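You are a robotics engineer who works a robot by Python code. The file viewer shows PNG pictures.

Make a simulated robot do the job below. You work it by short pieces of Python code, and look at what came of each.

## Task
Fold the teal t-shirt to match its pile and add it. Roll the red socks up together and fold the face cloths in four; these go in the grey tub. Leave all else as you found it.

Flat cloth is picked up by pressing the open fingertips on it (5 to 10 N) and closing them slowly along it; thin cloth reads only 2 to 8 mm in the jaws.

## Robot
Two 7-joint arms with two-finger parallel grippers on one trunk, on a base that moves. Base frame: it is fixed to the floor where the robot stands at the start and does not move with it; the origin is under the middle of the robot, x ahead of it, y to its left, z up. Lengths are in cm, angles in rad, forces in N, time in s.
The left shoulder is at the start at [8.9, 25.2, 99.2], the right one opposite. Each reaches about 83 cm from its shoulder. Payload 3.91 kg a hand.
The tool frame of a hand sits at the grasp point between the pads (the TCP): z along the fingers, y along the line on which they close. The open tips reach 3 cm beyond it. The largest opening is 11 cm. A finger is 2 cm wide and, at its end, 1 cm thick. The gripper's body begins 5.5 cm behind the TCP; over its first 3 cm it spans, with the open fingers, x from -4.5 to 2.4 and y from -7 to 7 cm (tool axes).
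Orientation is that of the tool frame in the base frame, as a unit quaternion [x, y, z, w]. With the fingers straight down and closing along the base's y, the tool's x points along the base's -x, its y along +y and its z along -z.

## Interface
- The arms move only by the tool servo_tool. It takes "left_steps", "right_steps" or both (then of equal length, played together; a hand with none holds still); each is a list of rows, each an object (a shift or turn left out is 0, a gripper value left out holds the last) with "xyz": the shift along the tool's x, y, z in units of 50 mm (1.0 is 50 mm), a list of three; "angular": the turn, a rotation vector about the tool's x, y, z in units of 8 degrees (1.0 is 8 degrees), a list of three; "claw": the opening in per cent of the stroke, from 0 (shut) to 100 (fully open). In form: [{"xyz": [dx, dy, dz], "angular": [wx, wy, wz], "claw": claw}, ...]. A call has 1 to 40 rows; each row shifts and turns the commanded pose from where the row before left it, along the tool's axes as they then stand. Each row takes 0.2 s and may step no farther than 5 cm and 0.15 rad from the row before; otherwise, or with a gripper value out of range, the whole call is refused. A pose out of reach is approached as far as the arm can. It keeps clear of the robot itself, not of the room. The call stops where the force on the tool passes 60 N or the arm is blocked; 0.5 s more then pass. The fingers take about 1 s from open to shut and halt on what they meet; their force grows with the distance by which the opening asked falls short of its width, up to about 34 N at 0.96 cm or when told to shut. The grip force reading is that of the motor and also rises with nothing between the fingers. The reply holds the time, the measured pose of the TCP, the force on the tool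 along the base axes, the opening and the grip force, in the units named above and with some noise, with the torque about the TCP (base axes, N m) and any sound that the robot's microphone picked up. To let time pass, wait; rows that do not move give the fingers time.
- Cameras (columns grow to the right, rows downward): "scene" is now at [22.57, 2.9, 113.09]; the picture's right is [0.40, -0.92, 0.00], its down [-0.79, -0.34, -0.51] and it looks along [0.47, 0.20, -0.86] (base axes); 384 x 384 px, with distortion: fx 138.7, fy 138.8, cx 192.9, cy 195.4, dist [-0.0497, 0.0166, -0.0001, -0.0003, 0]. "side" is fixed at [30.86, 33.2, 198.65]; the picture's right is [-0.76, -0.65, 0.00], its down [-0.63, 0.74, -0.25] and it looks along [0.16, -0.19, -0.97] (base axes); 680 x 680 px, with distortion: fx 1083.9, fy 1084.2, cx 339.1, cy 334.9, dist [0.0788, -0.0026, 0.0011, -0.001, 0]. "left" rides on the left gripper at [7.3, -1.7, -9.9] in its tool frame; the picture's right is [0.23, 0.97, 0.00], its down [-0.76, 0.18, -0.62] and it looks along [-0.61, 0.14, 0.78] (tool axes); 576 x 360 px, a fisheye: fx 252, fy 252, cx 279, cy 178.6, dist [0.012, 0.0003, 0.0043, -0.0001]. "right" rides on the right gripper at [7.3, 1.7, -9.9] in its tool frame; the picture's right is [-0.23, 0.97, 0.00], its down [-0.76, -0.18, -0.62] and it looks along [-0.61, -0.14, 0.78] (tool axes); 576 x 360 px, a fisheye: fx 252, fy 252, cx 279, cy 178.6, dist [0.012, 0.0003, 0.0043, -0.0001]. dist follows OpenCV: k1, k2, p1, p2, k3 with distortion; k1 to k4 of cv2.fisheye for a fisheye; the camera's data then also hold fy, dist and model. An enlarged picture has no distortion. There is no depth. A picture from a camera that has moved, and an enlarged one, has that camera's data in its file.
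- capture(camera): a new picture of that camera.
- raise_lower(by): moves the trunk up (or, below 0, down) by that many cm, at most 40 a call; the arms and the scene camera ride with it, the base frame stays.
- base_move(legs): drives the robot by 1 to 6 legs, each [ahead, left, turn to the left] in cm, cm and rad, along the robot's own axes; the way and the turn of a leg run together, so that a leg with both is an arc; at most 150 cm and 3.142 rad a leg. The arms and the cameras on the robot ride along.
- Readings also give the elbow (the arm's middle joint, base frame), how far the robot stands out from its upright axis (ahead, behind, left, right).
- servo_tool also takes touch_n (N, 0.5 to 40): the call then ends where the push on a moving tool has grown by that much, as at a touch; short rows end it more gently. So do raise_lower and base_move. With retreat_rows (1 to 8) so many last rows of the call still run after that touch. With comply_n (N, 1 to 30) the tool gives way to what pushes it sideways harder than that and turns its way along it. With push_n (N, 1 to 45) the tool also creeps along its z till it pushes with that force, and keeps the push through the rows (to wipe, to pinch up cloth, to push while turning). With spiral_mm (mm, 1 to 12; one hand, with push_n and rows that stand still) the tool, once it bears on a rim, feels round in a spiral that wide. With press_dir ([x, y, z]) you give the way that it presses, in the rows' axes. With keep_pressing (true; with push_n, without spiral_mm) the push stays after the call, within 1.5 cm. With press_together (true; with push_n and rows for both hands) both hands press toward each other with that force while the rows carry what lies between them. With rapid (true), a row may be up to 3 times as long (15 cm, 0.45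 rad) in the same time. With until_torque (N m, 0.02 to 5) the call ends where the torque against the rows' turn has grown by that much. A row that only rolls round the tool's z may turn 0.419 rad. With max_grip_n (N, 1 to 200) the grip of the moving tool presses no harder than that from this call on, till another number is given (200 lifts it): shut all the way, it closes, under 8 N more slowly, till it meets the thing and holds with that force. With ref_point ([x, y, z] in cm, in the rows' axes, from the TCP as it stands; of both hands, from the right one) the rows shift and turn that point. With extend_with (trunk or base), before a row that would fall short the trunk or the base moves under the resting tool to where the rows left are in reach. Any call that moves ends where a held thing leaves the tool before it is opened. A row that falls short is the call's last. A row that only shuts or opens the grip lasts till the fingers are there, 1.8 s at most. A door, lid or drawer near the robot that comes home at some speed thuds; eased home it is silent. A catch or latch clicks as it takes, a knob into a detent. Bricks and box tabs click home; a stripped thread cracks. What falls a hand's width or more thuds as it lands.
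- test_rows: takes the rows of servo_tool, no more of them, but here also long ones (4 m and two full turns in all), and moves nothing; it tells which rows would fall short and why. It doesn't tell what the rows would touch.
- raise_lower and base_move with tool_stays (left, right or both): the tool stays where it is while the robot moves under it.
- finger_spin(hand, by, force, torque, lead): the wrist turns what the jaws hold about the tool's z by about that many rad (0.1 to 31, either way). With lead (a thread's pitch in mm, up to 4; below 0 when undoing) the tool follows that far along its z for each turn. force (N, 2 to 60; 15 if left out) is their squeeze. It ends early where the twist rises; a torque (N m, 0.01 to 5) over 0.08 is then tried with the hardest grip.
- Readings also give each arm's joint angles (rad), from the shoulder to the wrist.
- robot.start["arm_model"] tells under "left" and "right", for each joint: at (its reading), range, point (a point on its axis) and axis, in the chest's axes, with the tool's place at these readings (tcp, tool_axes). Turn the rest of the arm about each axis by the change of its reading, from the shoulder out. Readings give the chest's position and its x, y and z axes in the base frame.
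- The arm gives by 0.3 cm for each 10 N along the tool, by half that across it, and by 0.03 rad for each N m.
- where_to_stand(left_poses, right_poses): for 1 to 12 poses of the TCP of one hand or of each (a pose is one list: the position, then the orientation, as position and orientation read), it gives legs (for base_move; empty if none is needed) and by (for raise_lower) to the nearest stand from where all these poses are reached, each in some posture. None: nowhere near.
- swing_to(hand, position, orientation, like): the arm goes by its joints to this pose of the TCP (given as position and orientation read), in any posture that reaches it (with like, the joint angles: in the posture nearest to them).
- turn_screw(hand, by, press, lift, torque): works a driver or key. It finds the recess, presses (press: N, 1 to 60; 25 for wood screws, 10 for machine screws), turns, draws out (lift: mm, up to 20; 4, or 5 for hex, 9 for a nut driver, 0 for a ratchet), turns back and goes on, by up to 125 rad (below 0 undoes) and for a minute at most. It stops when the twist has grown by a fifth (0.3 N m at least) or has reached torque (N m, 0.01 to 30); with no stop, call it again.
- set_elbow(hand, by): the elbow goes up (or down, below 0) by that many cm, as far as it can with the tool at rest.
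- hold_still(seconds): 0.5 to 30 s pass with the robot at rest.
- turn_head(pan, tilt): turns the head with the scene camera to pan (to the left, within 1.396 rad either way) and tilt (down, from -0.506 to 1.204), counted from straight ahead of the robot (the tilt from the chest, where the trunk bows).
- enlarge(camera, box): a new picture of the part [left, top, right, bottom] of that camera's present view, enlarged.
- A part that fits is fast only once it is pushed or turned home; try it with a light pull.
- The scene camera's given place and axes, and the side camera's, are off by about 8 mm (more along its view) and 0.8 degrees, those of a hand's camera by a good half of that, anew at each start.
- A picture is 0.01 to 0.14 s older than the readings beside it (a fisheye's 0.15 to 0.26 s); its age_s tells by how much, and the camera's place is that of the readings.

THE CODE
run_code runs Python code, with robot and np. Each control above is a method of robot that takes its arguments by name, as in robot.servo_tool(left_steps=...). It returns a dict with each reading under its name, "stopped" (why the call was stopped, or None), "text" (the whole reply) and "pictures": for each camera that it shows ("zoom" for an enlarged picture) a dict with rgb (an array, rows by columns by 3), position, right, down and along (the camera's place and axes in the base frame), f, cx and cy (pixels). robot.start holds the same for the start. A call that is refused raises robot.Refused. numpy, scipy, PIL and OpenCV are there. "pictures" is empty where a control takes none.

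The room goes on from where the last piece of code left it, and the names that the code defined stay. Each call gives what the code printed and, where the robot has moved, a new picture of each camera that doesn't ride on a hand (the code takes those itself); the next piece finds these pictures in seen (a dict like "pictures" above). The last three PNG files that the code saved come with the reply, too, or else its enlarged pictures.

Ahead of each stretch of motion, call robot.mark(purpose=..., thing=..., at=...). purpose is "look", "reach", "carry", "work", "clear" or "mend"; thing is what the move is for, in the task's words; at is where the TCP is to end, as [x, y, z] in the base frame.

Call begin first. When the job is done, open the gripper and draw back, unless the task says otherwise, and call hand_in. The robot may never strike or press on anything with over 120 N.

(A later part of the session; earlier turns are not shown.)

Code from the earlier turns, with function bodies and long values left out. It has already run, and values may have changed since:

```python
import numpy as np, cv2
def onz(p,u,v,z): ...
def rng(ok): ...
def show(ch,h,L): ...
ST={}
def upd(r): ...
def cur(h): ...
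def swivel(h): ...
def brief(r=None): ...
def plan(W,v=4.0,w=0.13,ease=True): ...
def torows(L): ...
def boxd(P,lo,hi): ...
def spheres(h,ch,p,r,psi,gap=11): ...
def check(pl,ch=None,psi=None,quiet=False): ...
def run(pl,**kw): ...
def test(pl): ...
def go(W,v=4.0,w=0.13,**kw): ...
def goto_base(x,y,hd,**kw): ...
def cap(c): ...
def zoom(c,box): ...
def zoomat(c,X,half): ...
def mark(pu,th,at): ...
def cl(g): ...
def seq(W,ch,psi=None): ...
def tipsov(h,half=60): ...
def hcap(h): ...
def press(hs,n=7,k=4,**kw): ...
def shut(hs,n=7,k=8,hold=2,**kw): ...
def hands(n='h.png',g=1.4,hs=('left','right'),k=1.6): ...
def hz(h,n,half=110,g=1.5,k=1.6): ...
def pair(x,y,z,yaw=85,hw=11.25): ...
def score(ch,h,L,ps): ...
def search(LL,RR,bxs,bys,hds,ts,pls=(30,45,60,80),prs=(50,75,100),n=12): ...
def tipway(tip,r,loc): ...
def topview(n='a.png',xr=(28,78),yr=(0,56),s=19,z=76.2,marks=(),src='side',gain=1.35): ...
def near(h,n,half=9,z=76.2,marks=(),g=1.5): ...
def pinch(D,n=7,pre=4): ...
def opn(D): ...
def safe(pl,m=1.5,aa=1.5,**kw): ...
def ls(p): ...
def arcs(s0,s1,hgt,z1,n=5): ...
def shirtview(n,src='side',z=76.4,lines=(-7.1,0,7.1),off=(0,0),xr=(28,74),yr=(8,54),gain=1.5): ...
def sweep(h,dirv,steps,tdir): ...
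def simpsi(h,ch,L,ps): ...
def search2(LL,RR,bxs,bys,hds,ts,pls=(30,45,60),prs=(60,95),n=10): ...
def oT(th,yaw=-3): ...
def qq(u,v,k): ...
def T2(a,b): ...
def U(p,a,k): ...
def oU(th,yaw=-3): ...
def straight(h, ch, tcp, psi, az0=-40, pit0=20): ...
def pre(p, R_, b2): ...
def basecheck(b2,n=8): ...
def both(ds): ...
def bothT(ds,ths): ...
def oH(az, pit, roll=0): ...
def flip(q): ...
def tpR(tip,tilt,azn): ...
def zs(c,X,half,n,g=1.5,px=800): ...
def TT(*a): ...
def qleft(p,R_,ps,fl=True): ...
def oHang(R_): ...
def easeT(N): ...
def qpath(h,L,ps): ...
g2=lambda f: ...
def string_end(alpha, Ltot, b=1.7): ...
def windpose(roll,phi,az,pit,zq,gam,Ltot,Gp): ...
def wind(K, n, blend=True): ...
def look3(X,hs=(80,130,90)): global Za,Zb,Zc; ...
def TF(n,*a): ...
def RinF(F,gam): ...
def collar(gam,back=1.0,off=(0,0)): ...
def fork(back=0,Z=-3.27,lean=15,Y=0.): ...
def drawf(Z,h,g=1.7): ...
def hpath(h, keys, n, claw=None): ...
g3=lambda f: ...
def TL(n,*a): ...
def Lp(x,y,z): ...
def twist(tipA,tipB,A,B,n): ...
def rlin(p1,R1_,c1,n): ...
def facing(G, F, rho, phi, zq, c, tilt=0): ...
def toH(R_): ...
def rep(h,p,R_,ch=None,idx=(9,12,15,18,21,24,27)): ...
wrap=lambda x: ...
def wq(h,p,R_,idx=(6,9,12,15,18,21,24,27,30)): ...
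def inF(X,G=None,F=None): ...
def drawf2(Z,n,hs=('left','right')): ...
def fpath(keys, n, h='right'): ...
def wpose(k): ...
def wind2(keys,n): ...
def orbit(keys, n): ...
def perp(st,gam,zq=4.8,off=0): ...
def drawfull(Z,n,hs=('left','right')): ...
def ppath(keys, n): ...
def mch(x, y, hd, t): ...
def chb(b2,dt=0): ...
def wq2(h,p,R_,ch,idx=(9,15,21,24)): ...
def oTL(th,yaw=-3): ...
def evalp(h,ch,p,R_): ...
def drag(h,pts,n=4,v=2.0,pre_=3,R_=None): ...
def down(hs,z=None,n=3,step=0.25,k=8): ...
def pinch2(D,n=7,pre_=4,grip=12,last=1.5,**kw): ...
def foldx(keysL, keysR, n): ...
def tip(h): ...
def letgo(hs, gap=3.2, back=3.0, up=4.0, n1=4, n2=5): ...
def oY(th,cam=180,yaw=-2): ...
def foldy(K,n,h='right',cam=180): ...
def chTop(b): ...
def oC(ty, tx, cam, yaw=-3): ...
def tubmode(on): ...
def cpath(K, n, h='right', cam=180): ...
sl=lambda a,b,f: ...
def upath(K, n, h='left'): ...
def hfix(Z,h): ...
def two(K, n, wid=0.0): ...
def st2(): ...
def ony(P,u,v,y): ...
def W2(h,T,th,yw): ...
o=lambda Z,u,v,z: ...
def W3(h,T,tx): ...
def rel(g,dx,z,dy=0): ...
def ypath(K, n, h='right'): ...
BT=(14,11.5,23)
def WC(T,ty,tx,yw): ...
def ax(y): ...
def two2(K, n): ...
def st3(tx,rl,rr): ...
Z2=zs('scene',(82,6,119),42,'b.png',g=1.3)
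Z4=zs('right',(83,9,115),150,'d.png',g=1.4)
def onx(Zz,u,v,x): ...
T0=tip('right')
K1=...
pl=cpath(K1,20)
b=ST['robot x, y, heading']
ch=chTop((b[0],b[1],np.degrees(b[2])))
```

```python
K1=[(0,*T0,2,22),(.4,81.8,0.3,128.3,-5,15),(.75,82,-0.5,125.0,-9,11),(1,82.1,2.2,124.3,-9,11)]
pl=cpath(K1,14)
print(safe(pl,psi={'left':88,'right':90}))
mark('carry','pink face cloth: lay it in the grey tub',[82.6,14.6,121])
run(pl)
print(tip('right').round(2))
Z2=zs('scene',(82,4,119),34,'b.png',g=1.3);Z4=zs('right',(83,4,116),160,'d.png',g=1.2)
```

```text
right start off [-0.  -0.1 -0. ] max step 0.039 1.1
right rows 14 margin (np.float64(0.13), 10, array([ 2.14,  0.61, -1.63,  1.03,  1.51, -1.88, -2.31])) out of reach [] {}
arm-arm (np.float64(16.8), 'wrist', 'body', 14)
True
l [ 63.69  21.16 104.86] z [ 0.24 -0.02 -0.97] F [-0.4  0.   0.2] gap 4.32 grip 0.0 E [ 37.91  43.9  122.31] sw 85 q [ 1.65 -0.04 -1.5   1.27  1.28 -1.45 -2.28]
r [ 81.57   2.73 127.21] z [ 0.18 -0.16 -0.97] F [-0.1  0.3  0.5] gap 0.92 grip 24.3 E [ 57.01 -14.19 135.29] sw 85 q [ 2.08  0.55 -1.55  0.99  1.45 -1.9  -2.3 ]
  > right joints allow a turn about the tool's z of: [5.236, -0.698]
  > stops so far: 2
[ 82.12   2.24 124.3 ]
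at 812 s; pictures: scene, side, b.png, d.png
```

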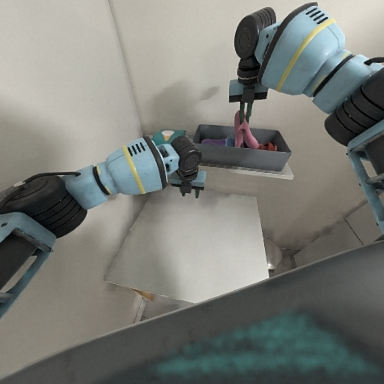

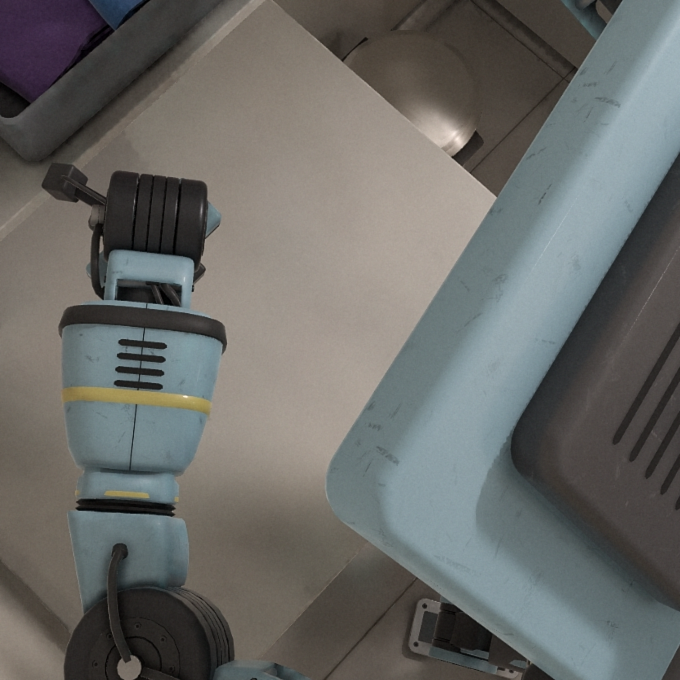

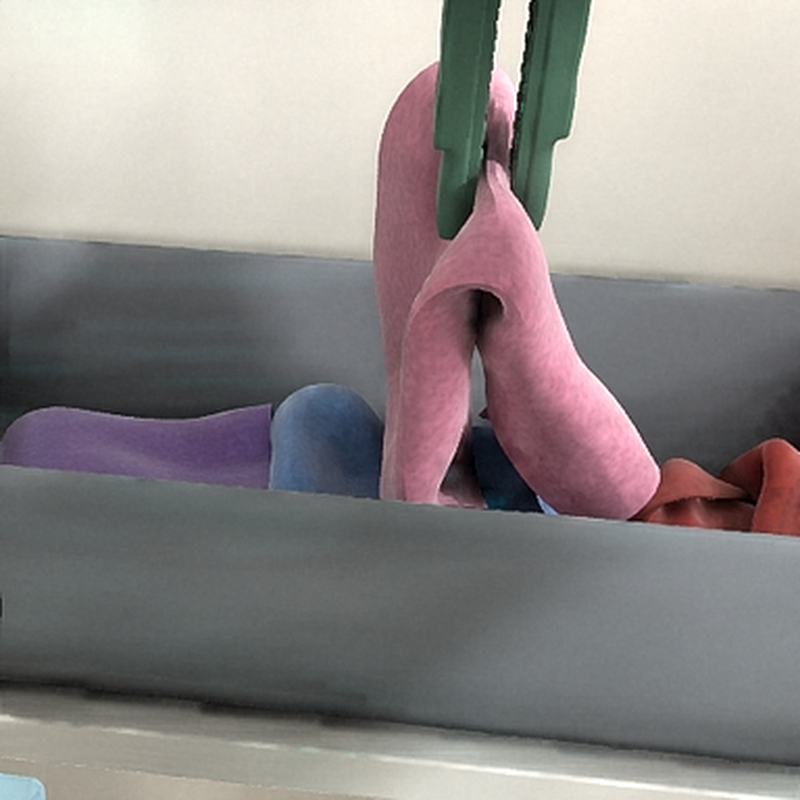

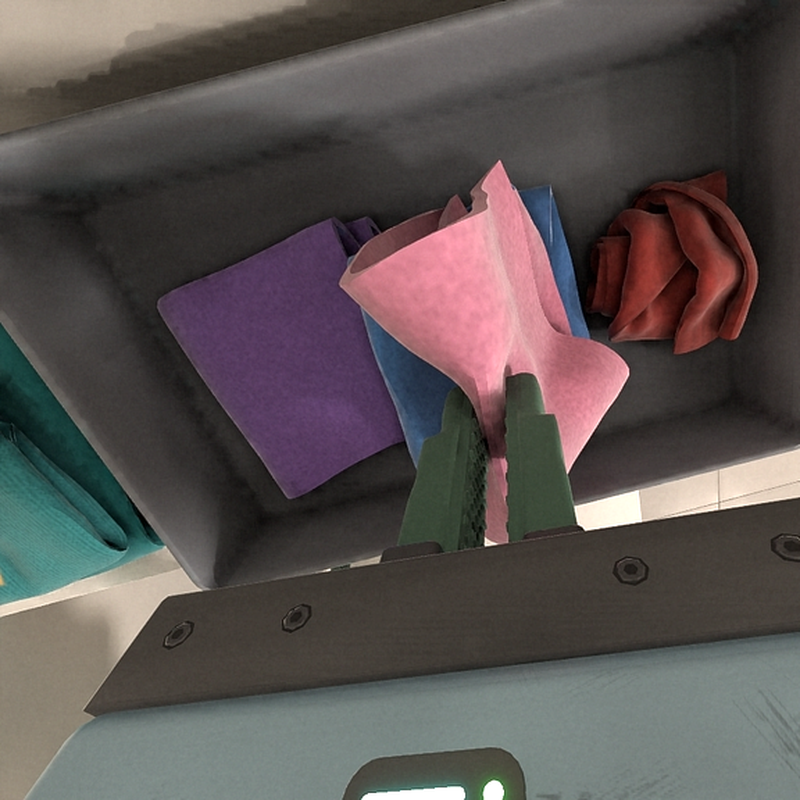

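```python
T0=tip('right')
K1=[(0,*T0,-9,11),(.35,82.3,7.2,124.1,-5,12),(.65,82.7,11.3,122.5,-2,12),(.87,83,13.8,120.1,-1,12),(1,83.2,14.8,118.4,0,11)]
pl=cpath(K1,18)
ok=safe(pl,m=1.0,psi={'left':88,'right':88});print(ok)
if ok:
    run(pl)
    print(tip('right').round(2))
    Z2=zs('scene',(83,10,118),34,'b.png',g=1.3);Z4=zs('right',(83,11,116),170,'d.png',g=1.3);Z=zs('side',(79,13,115),75,'a.png')
```

```text
right start off [-0. -0. -0.] max step 0.013 1.0
right rows 18 margin (np.float64(0.14), 0, array([ 2.11,  0.55, -1.6 ,  0.99,  1.49, -1.87, -2.3 ])) out of reach [] {}
arm-arm (np.float64(10.6), 'wrist', 'fore', 18)
True
l [ 63.7   21.15 104.85] z [ 0.24 -0.02 -0.97] F [-0.4 -0.2  0.1] gap 4.32 grip 0.1 E [ 38.01  43.91 122.31] sw 85 q [ 1.65 -0.04 -1.5   1.28  1.28 -1.45 -2.28]
r [ 82.58  14.78 121.32] z [ 0.19 -0.01 -0.98] F [0.1 0.  0.7] gap 0.89 grip 24.5 E [ 57.39  -5.69 132.51] sw 90 q [ 1.96  0.3  -1.51  0.76  1.47 -1.7  -2.25]
  > right joints allow a turn about the tool's z of: [5.236, -0.698]
  > stops so far: 2
[ 83.15  14.74 118.38]
at 816 s; pictures: scene, side, b.png, d.png, a.png
```

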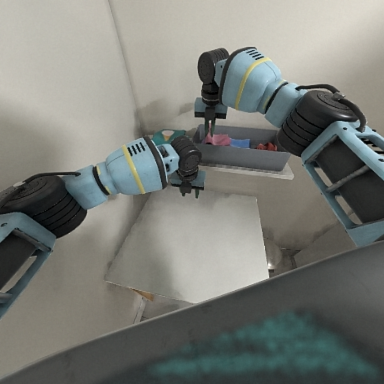

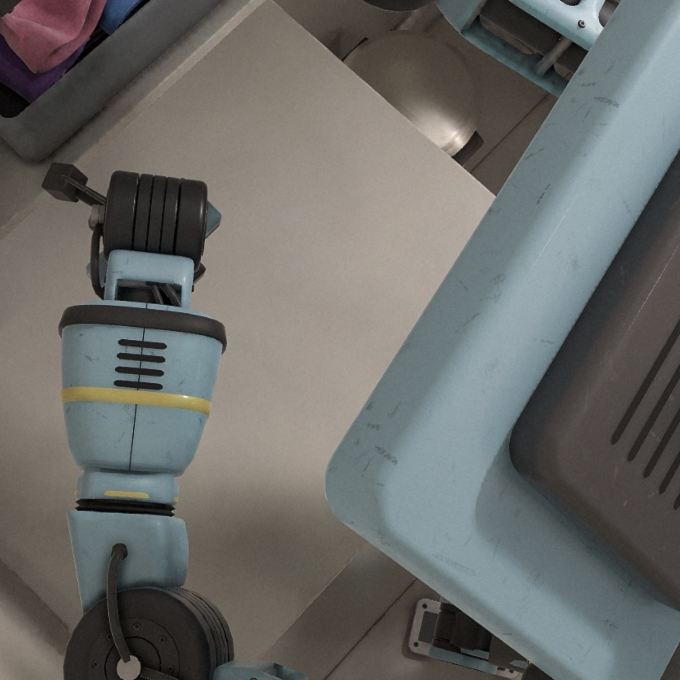

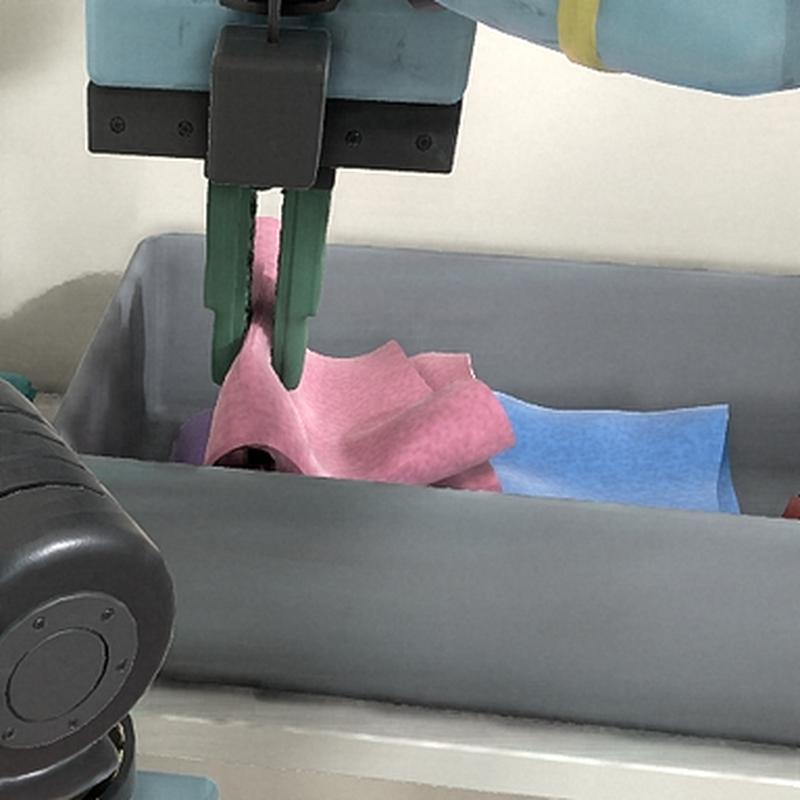

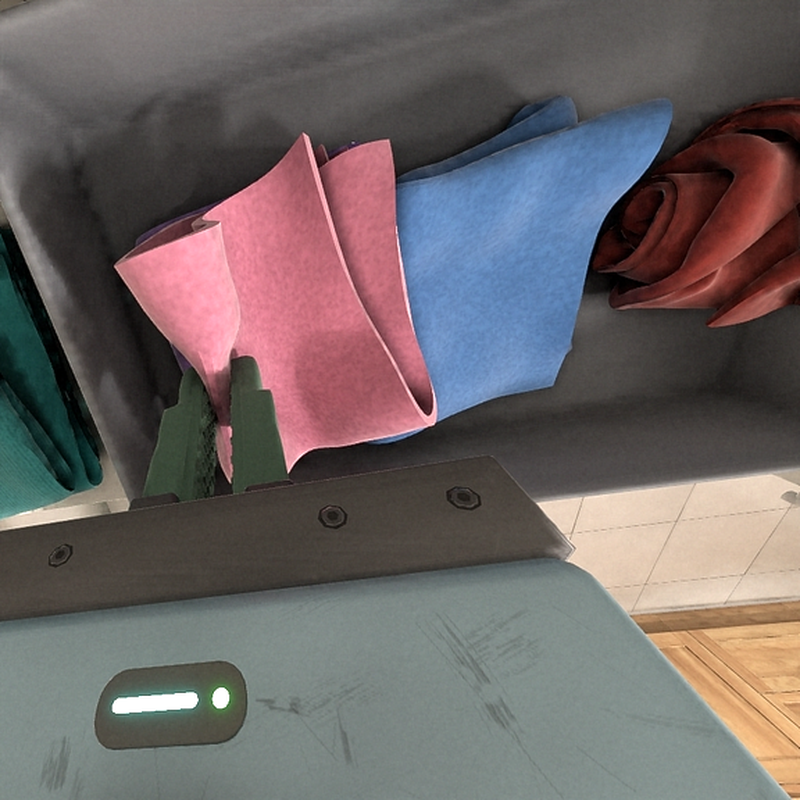

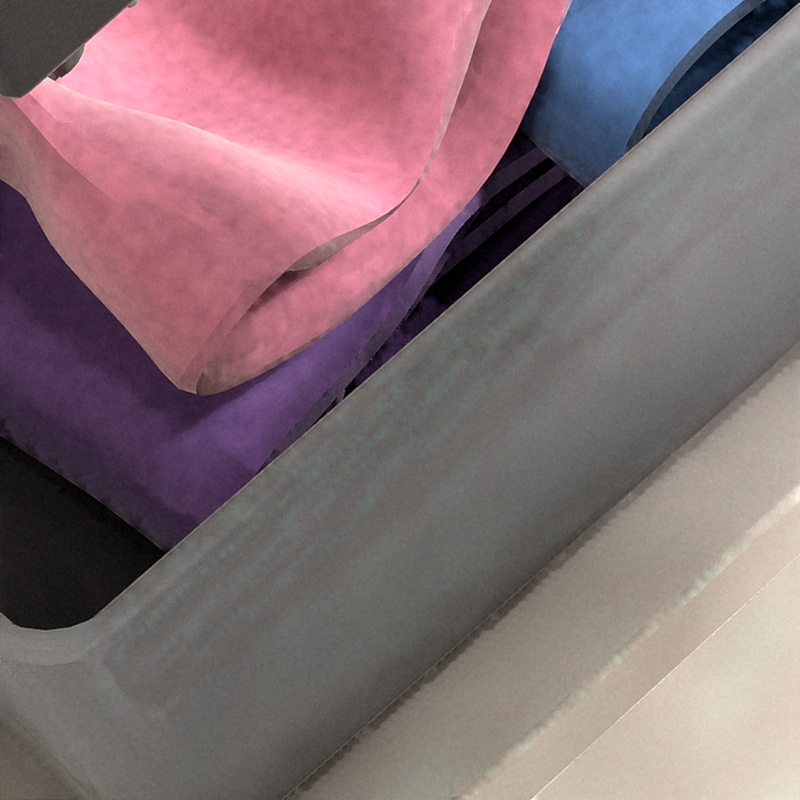

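```python
T0=tip('right')
pl=cpath([(0,*T0,-0.5,11),(1,83.2,15.3,117.6,-1,10.5)],3);L=pl['right']
def P_(t,le,tx,g): R_=oC(le,tx,180);return (np.array(t)-R_.apply([0,0,3]),R_,cl(g))
L+=[P_((83.2,15.55,117.7),-1,10.5,1.5),P_((83.15,15.8,117.9),-1,11,2.0),P_((83.1,16.05,118.3),-0.5,11.3,2.5),P_((83.0,16.2,119.0),0,12,2.9),
    P_((82.8,16.25,120.1),1.5,13,3.3),P_((82.5,16.1,121.5),3,14.5,3.7),P_((82.1,15.6,123.1),4.5,16.3,4.1),P_((81.7,14.8,124.7),6,18,4.5),P_((81.4,14.0,126.0),7,19.3,4.5),P_((81.2,13.5,126.8),7.5,20,4.5)]
pl={'right':L}
ok=safe(pl,m=0.6,psi={'left':88,'right':88});print(ok)
if ok:
    mark('clear','pink face cloth',list(L[-1][0]))
    run(pl)
    print(tip('right').round(2))
    Z2=zs('scene',(83,8,118),34,'b.png',g=1.3);Z4=zs('right',(83,10,116),150,'d.png',g=1.3);Z=zs('side',(79,13,115),75,'a.png')
```

```text
right start off [-0. -0. -0.] max step 0.008 0.5
right rows 13 margin (np.float64(0.32), 2, array([ 1.97,  0.28, -1.55,  0.73,  1.5 , -1.68, -2.26])) out of reach [] {'tubL': (5.6, 'body', 3)}
arm-arm (np.float64(9.4), 'wrist', 'fore', 5)
True
l [ 63.68  21.13 104.85] z [ 0.24 -0.02 -0.97] F [-0.6 -0.2  0. ] gap 4.32 grip 0.0 E [ 37.91  43.81 122.4 ] sw 85 q [ 1.65 -0.04 -1.5   1.27  1.29 -1.45 -2.28]
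r [ 80.17  13.07 129.64] z [ 0.34  0.12 -0.93] F [-0.1  0.2  0.7] gap 4.51 grip 0.1 E [ 56.99 -12.2  135.61] sw 85 q [ 2.07  0.48 -1.45  1.09  1.47 -1.67 -2.12]
  > right joints allow a turn about the tool's z of: [5.061, -0.873]
  > stops so far: 2
[ 81.19  13.42 126.84]
at 819 s; pictures: scene, side, b.png, d.png, a.png
```

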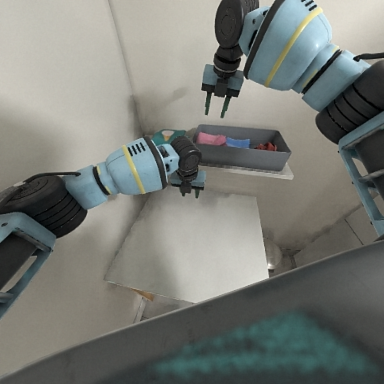

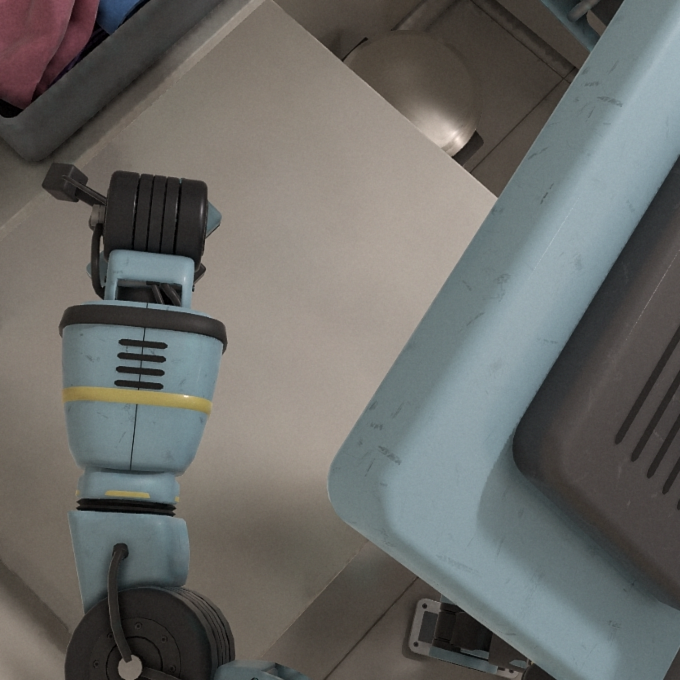

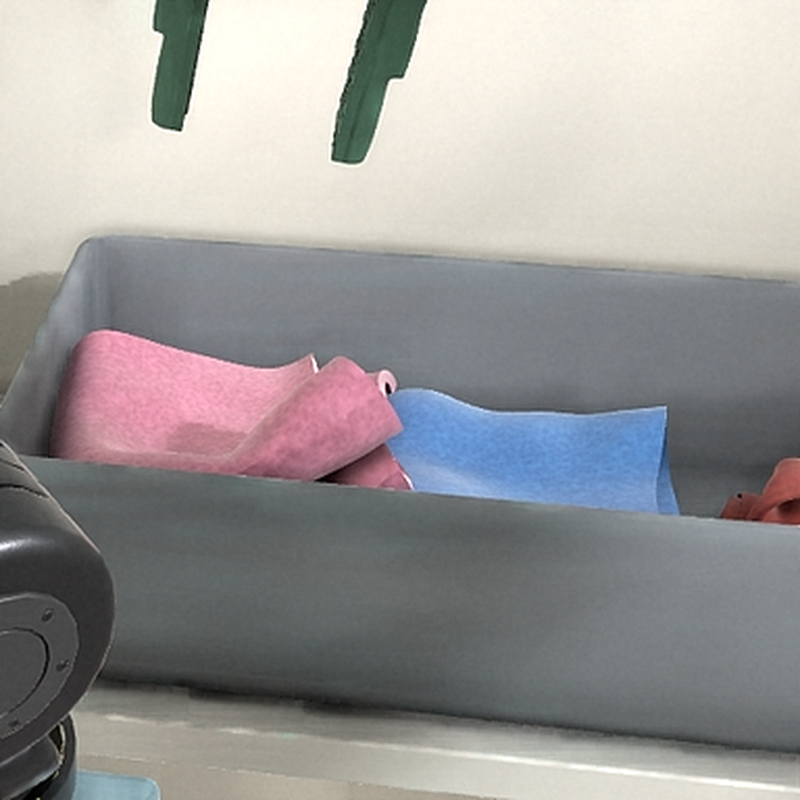

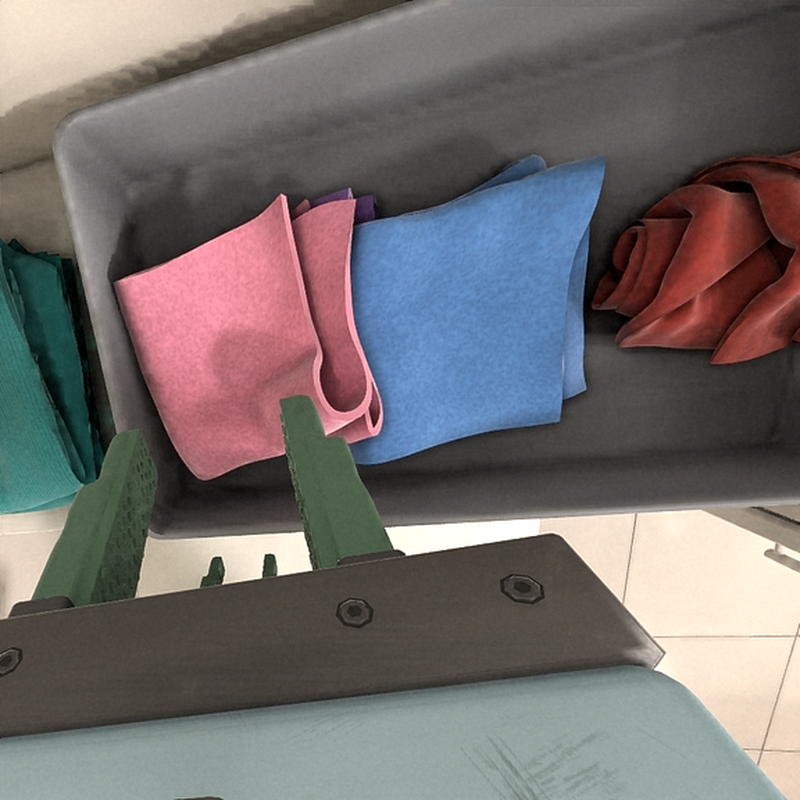

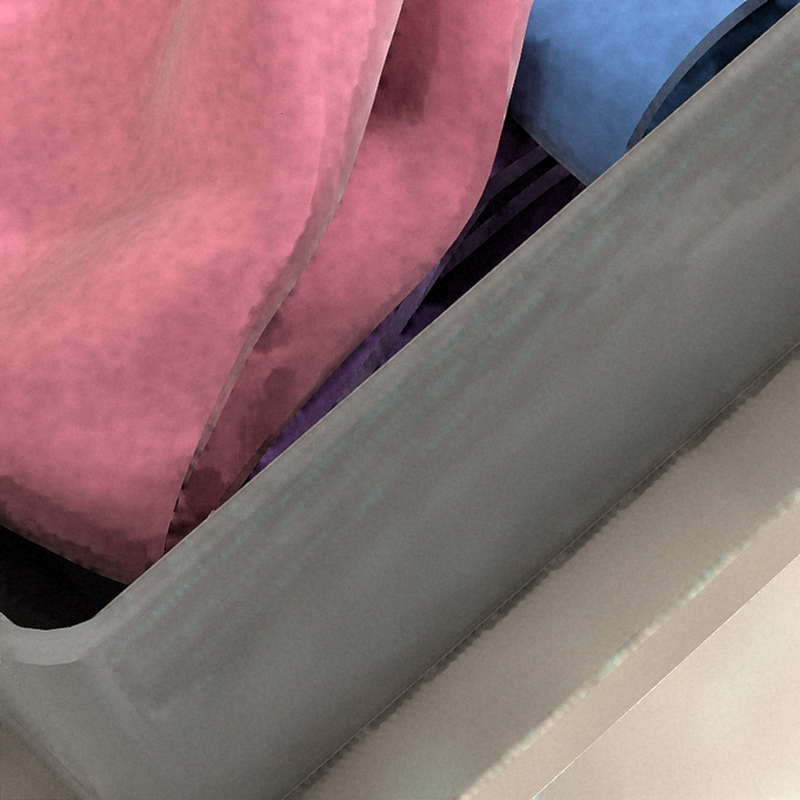

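```python
print('TO far',TT((Z2,(313,355)),(Z4,(283,193))))
print('TI far',TT((Z2,(386,370)),(Z4,(356,199))))
print('top tube near',TT((Z2,(402,428)),(Z4,(340,420))))
print('top tube top',TT((Z2,(340,356)),(Z4,(314,375))))
print('spine far',TT((Z2,(85,338)),(Z4,(114,282))))
print('low tube',TT((Z2,(412,488)),(Z4,(378,436))))
print('spine near',o(Z4,203,480,115.5))
print('rim BL',TT((Z2,(90,237)),(Z4,(58,122))))
Z5=zs('right',(83,10,117),70,'d.png',g=1.3,px=1000);Z6=zs('scene',(83,11,118),17,'b.png',g=1.3)
```

```text
[ 90.29  10.57 117.17] [0.35, 0.35]
TO far [ 90.29  10.57 117.17]
[ 89.11   7.6  117.28] [0.48, 0.48]
TI far [ 89.11   7.6  117.28]
[ 79.7    8.61 119.11] [0.6, 0.6]
top tube near [ 79.7    8.61 119.11]
[ 82.21  10.18 120.39] [0.12, 0.12]
top tube top [ 82.21  10.18 120.39]
[ 88.76  19.6  117.79] [0.35, 0.35]
spine far [ 88.76  19.6  117.79]
[ 78.31   7.44 117.67] [0.02, 0.02]
low tube [ 78.31   7.44 117.67]
spine near [ 77.   17.9 115.5]
[ 95.22  19.9  119.22] [0.67, 0.67]
rim BL [ 95.22  19.9  119.22]
at 819 s; pictures: d.png, b.png
```

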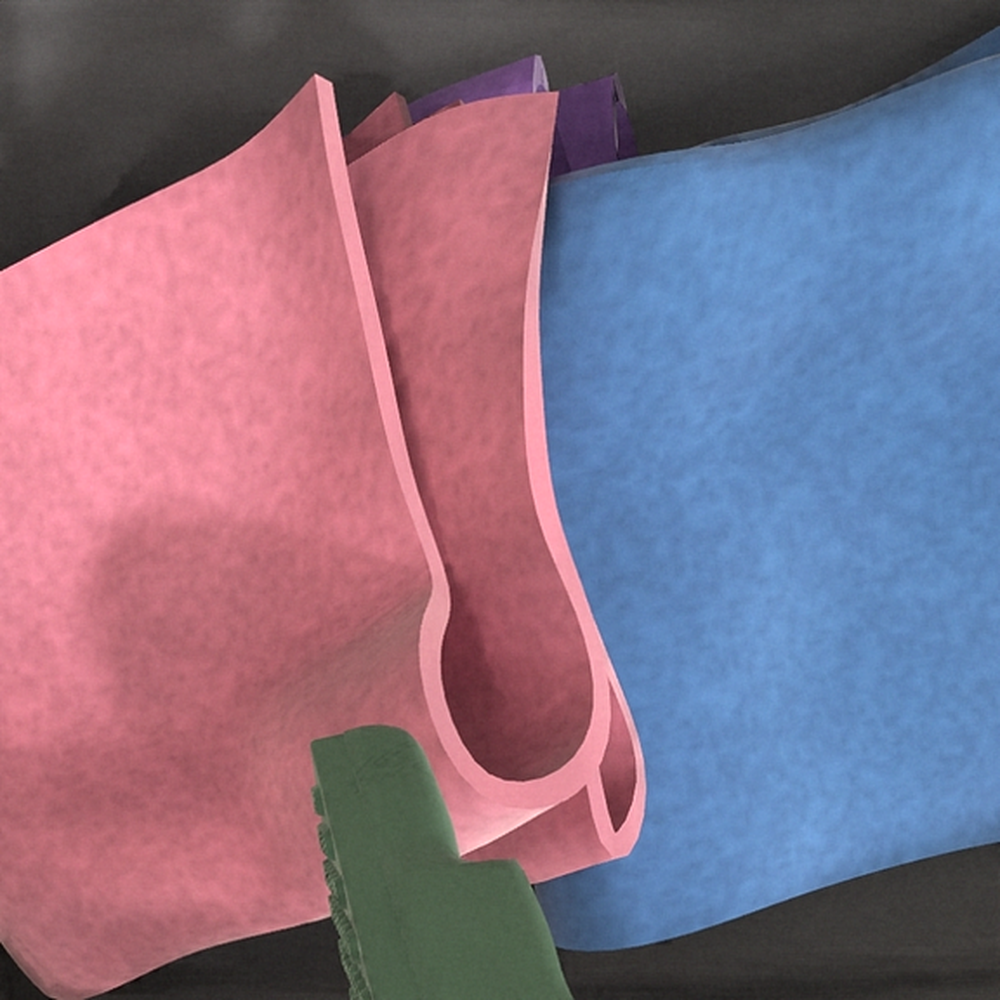

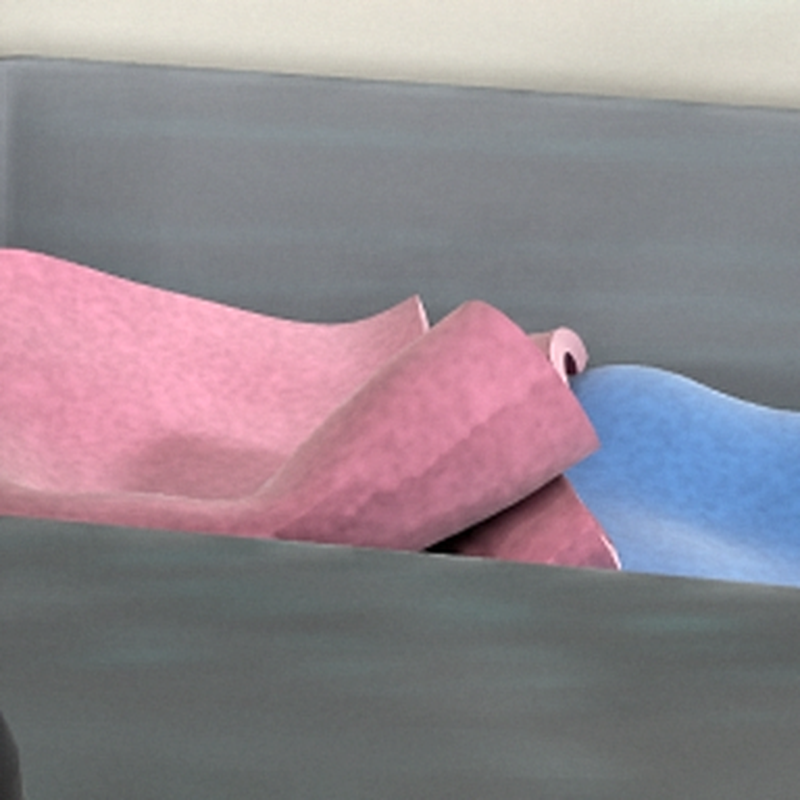

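```python
Z5=zs('right',(83,30,114),80,'a.png',g=1.3);Z6=zs('right',(83,-8,114),55,'b.png',g=1.3);Z7=zs('scene',(83,30,114),24,'c.png',g=1.3)
```

```text
at 819 s; pictures: a.png, b.png, c.png
```

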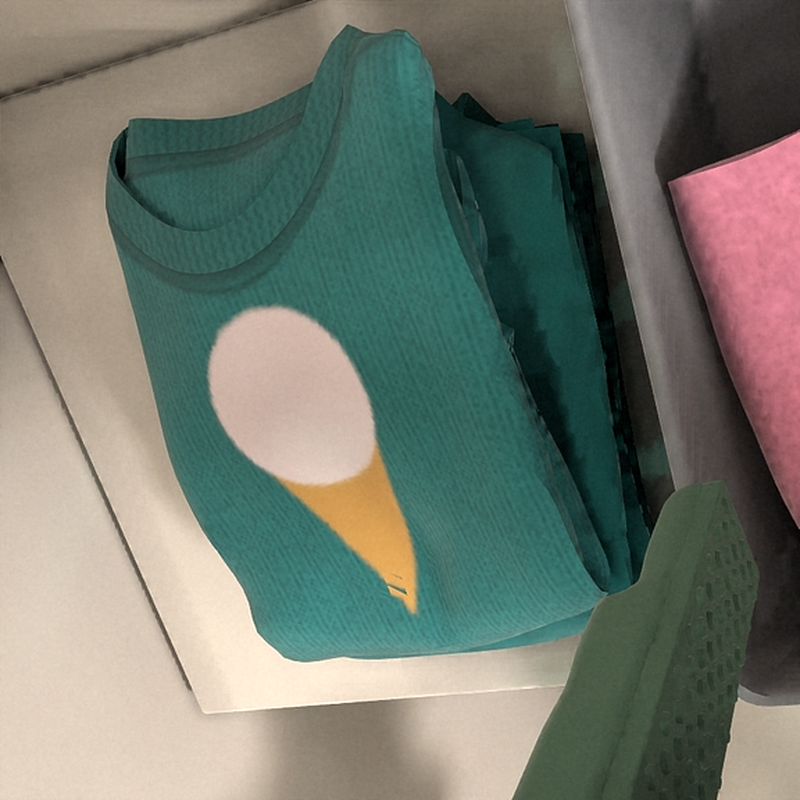

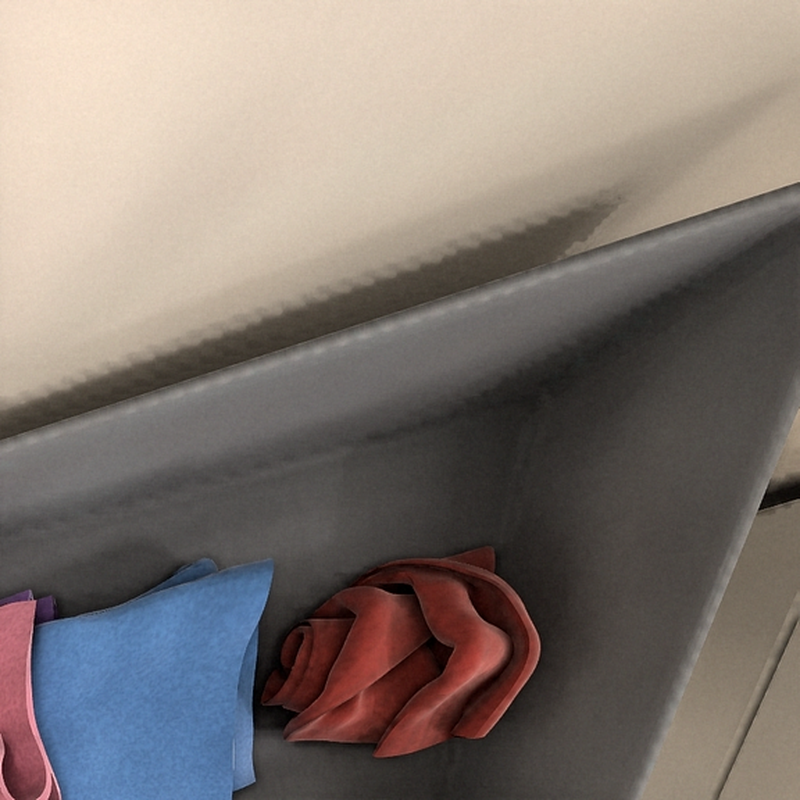

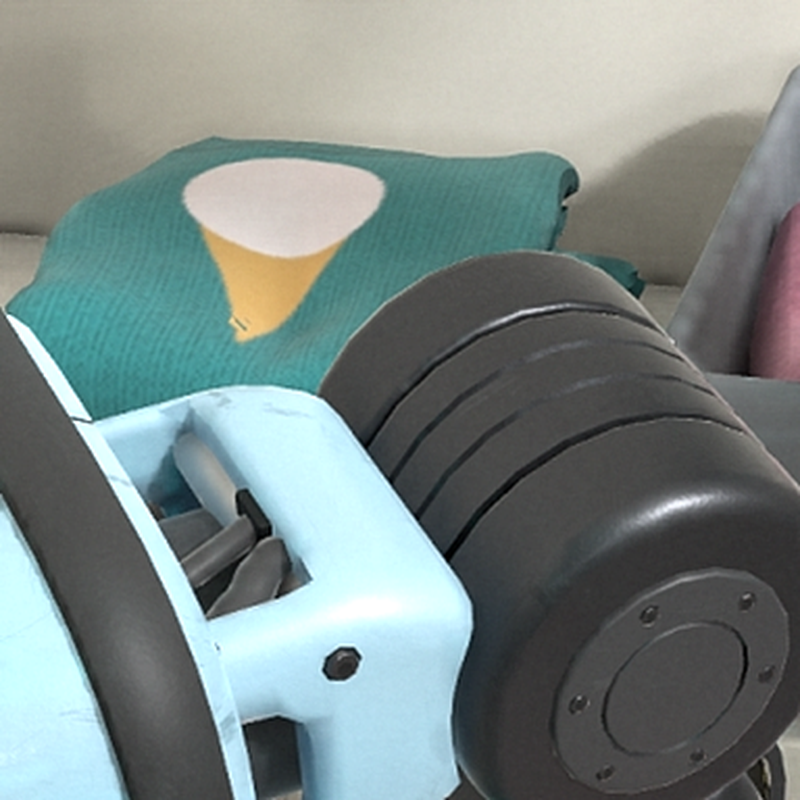

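```python
p,R_=cur('right');pL,RL=cur('left')
R2=oC(8,28,180);p2=np.array([72.0,5.0,131.0])
pl=plan({'right':[(p2,R2,100.)],'left':[(pL+np.array([-1.5,-1.0,0]),RL,100.)]},v=2.5,w=0.08)
ok=safe(pl,psi={'left':88,'right':85});print(ok)
b=ST['robot x, y, heading'];B2=(b[0]-13*np.cos(b[2]),b[1]-13*np.sin(b[2]),np.degrees(b[2]))
if ok:
    mark('clear','grey tub',list(p2))
    run(pl)
    print(B2,basecheck(B2))
```

```text
left rows 6 margin (np.float64(0.37), 2, array([ 1.71, -0.03, -1.59,  1.29,  1.37, -1.39, -2.25])) out of reach [] {'shelf': (4.0, 'cam', 0), 'lwall': (5.1, 'elbow', 6), 'tubF': (3.7, 'cam', 0), 'tubL': (3.7, 'cam', 0)}
right rows 6 margin (np.float64(0.32), 6, array([ 2.17,  0.85, -1.46,  1.72,  1.48, -1.69, -1.88])) out of reach [] {}
arm-arm (np.float64(11.7), 'wrist', 'body', 4)
True
l [ 62.16  20.17 104.85] z [ 0.24 -0.02 -0.97] F [-0.6  0.   0. ] gap 10.99 grip 0.1 E [ 37.79  44.19 122.21] sw 85 q [ 1.64 -0.03 -1.5   1.35  1.28 -1.46 -2.22]
r [ 72.07   5.08 131.  ] z [ 0.48  0.11 -0.87] F [0.  0.3 1.1] gap 10.99 grip 0.0 E [ 54.79 -23.9  134.89] sw 85 q [ 2.13  0.84 -1.42  1.72  1.46 -1.72 -1.87]
  > left joints allow a turn about the tool's z of: [0.698, -5.585]
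  > right joints allow a turn about the tool's z of: [4.887, -1.047]
  > stops so far: 2
{('left', 'shelf'): (5.0, 'cam', np.float64(0.0)), ('left', 'lwall'): (5.1, 'elbow', np.float64(0.0)), ('left', 'tubF'): (5.2, 'cam', np.float64(0.0)), ('left', 'tubL'): (5.2, 'cam', np.float64(0.0))}
(np.float64(2.5260481571358877), np.float64(6.259495000082728), np.float64(22.574537128154436)) 5.0
at 820 s; pictures: scene, side
```

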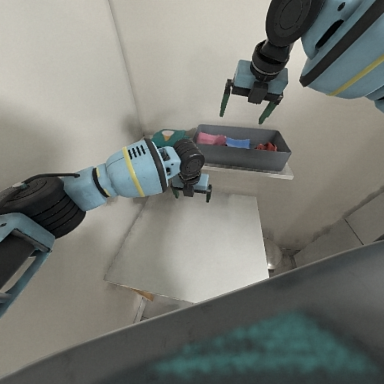

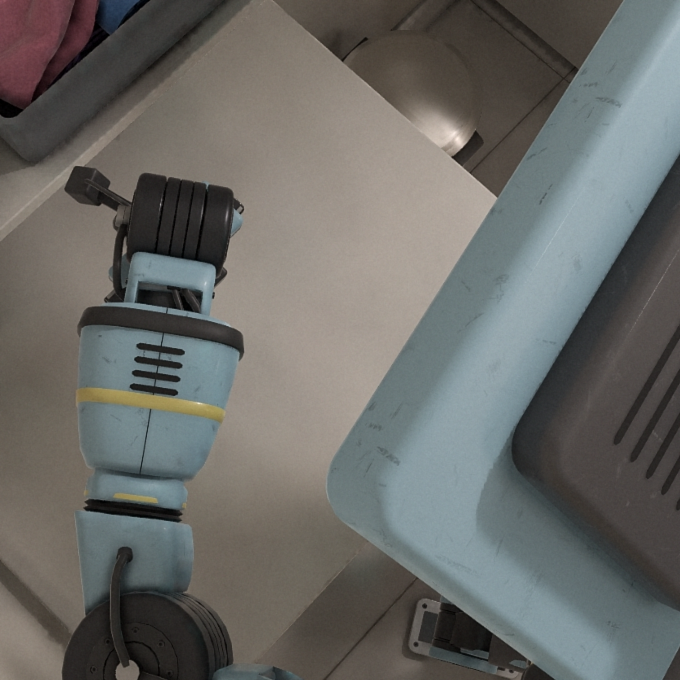

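```python
mark('clear','grey tub',[60.1,0.1,131])
r=upd(robot.base_move(legs=[[-13,0,0]]));brief(r)
Z2=zs('scene',(83,12,116),50,'a.png',g=1.3,px=1000);Z4=zs('right',(83,10,116),120,'b.png',g=1.3,px=1000)
```

```text
l [ 49.45  14.84 105.09] z [ 0.24 -0.02 -0.97] F [-1.2 -0.5 -0.1] gap 10.99 grip 0.0 E [ 25.5   38.99 122.19] sw 85 q [ 1.64 -0.03 -1.5   1.35  1.28 -1.46 -2.21]
r [ 59.25  -0.19 131.21] z [ 0.48  0.11 -0.87] F [-0.9  0.1  0.9] gap 10.99 grip 0.1 E [ 42.5  -28.99 134.89] sw 80 q [ 2.13  0.84 -1.42  1.73  1.46 -1.72 -1.87]
  > stops so far: 2
at 822 s; pictures: scene, side, a.png, b.png
```

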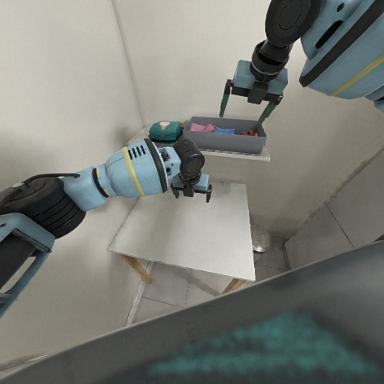

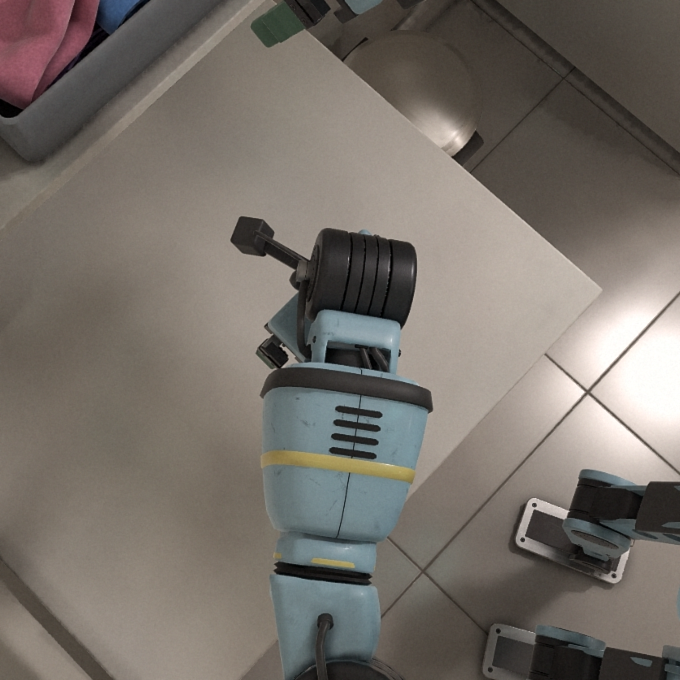

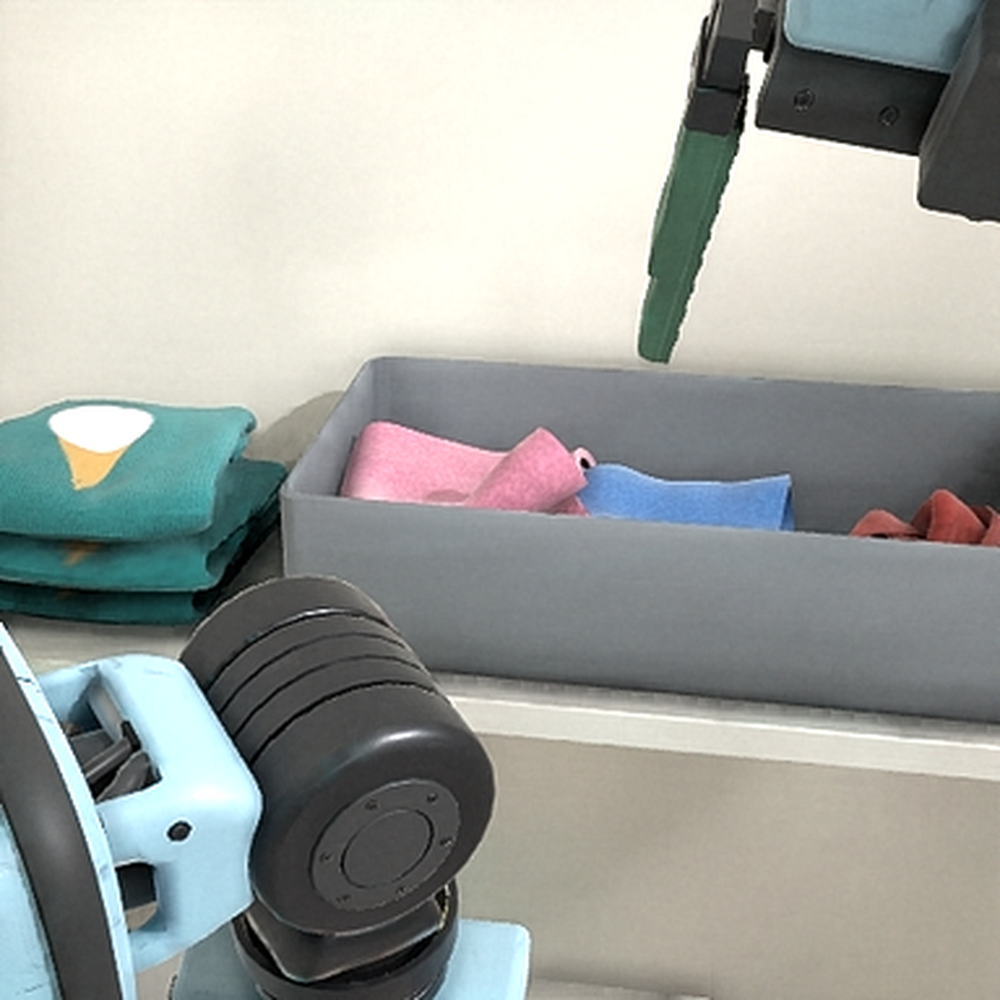

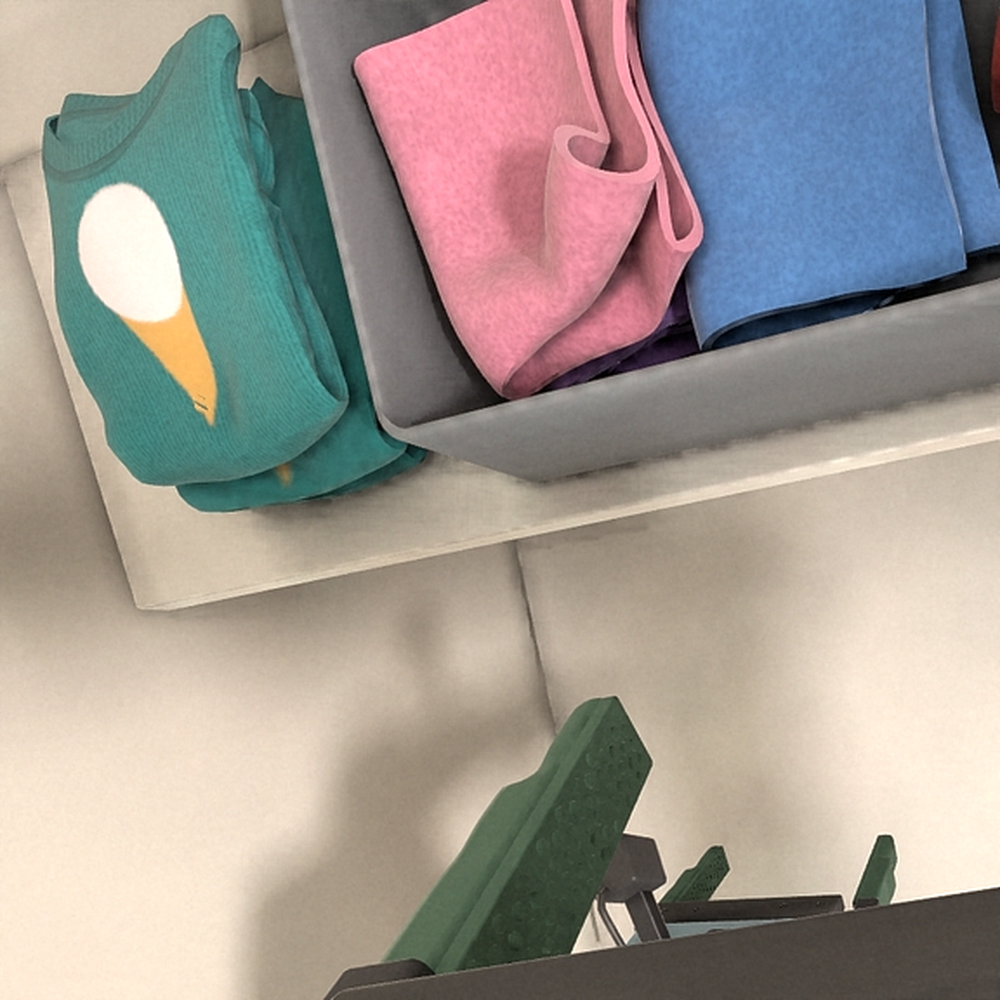

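```python
print('tube top',TT((Z2,(541,428)),(Z4,(560,137))))
print('tube near',TT((Z2,(587,478)),(Z4,(640,174))))
print('rim FL',TT((Z2,(283,492)),(Z4,(388,428))))
print('low tube',o(Z4,690,250,117.4))
Z5=zs('right',(84,10,117),55,'b.png',g=1.2,px=900);Z=zs('side',(79,13,115),75,'a.png')
```

```text
[ 80.24   9.8  120.63] [0.86, 0.86]
tube top [ 80.24   9.8  120.63]
[ 79.24   7.65 119.1 ] [0.54, 0.54]
tube near [ 79.24   7.65 119.1 ]
[ 74.64  21.23 119.11] [0.79, 0.79]
rim FL [ 74.64  21.23 119.11]
low tube [ 77.3   6.5 117.4]
at 822 s; pictures: b.png, a.png
```

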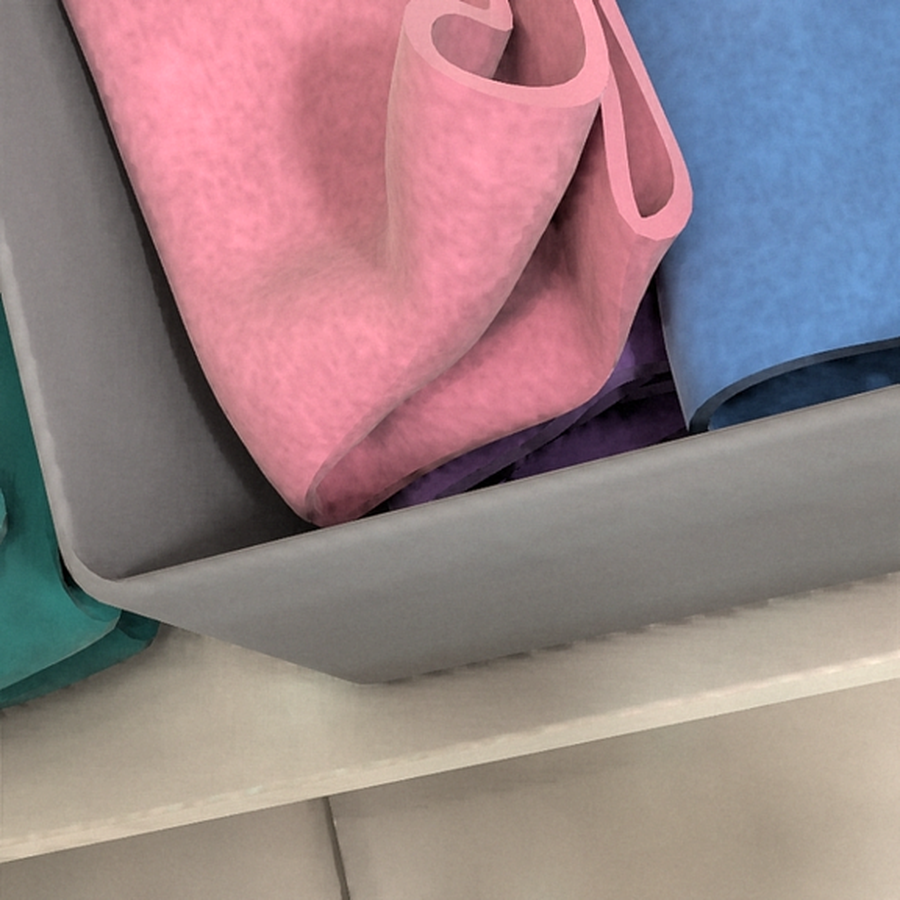

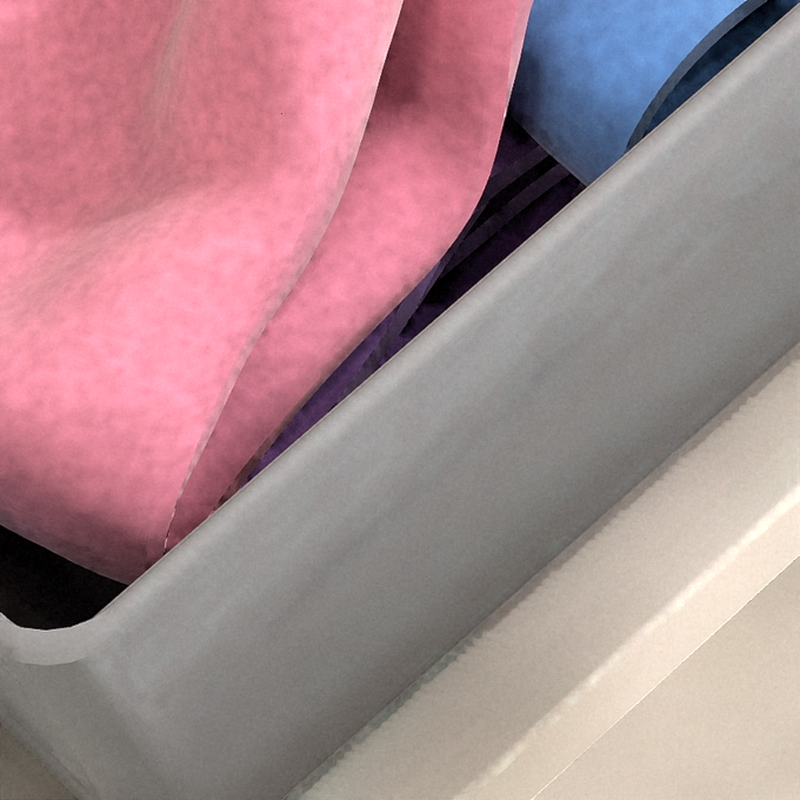

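Request:
hand_in()

```text
Handed in.
```

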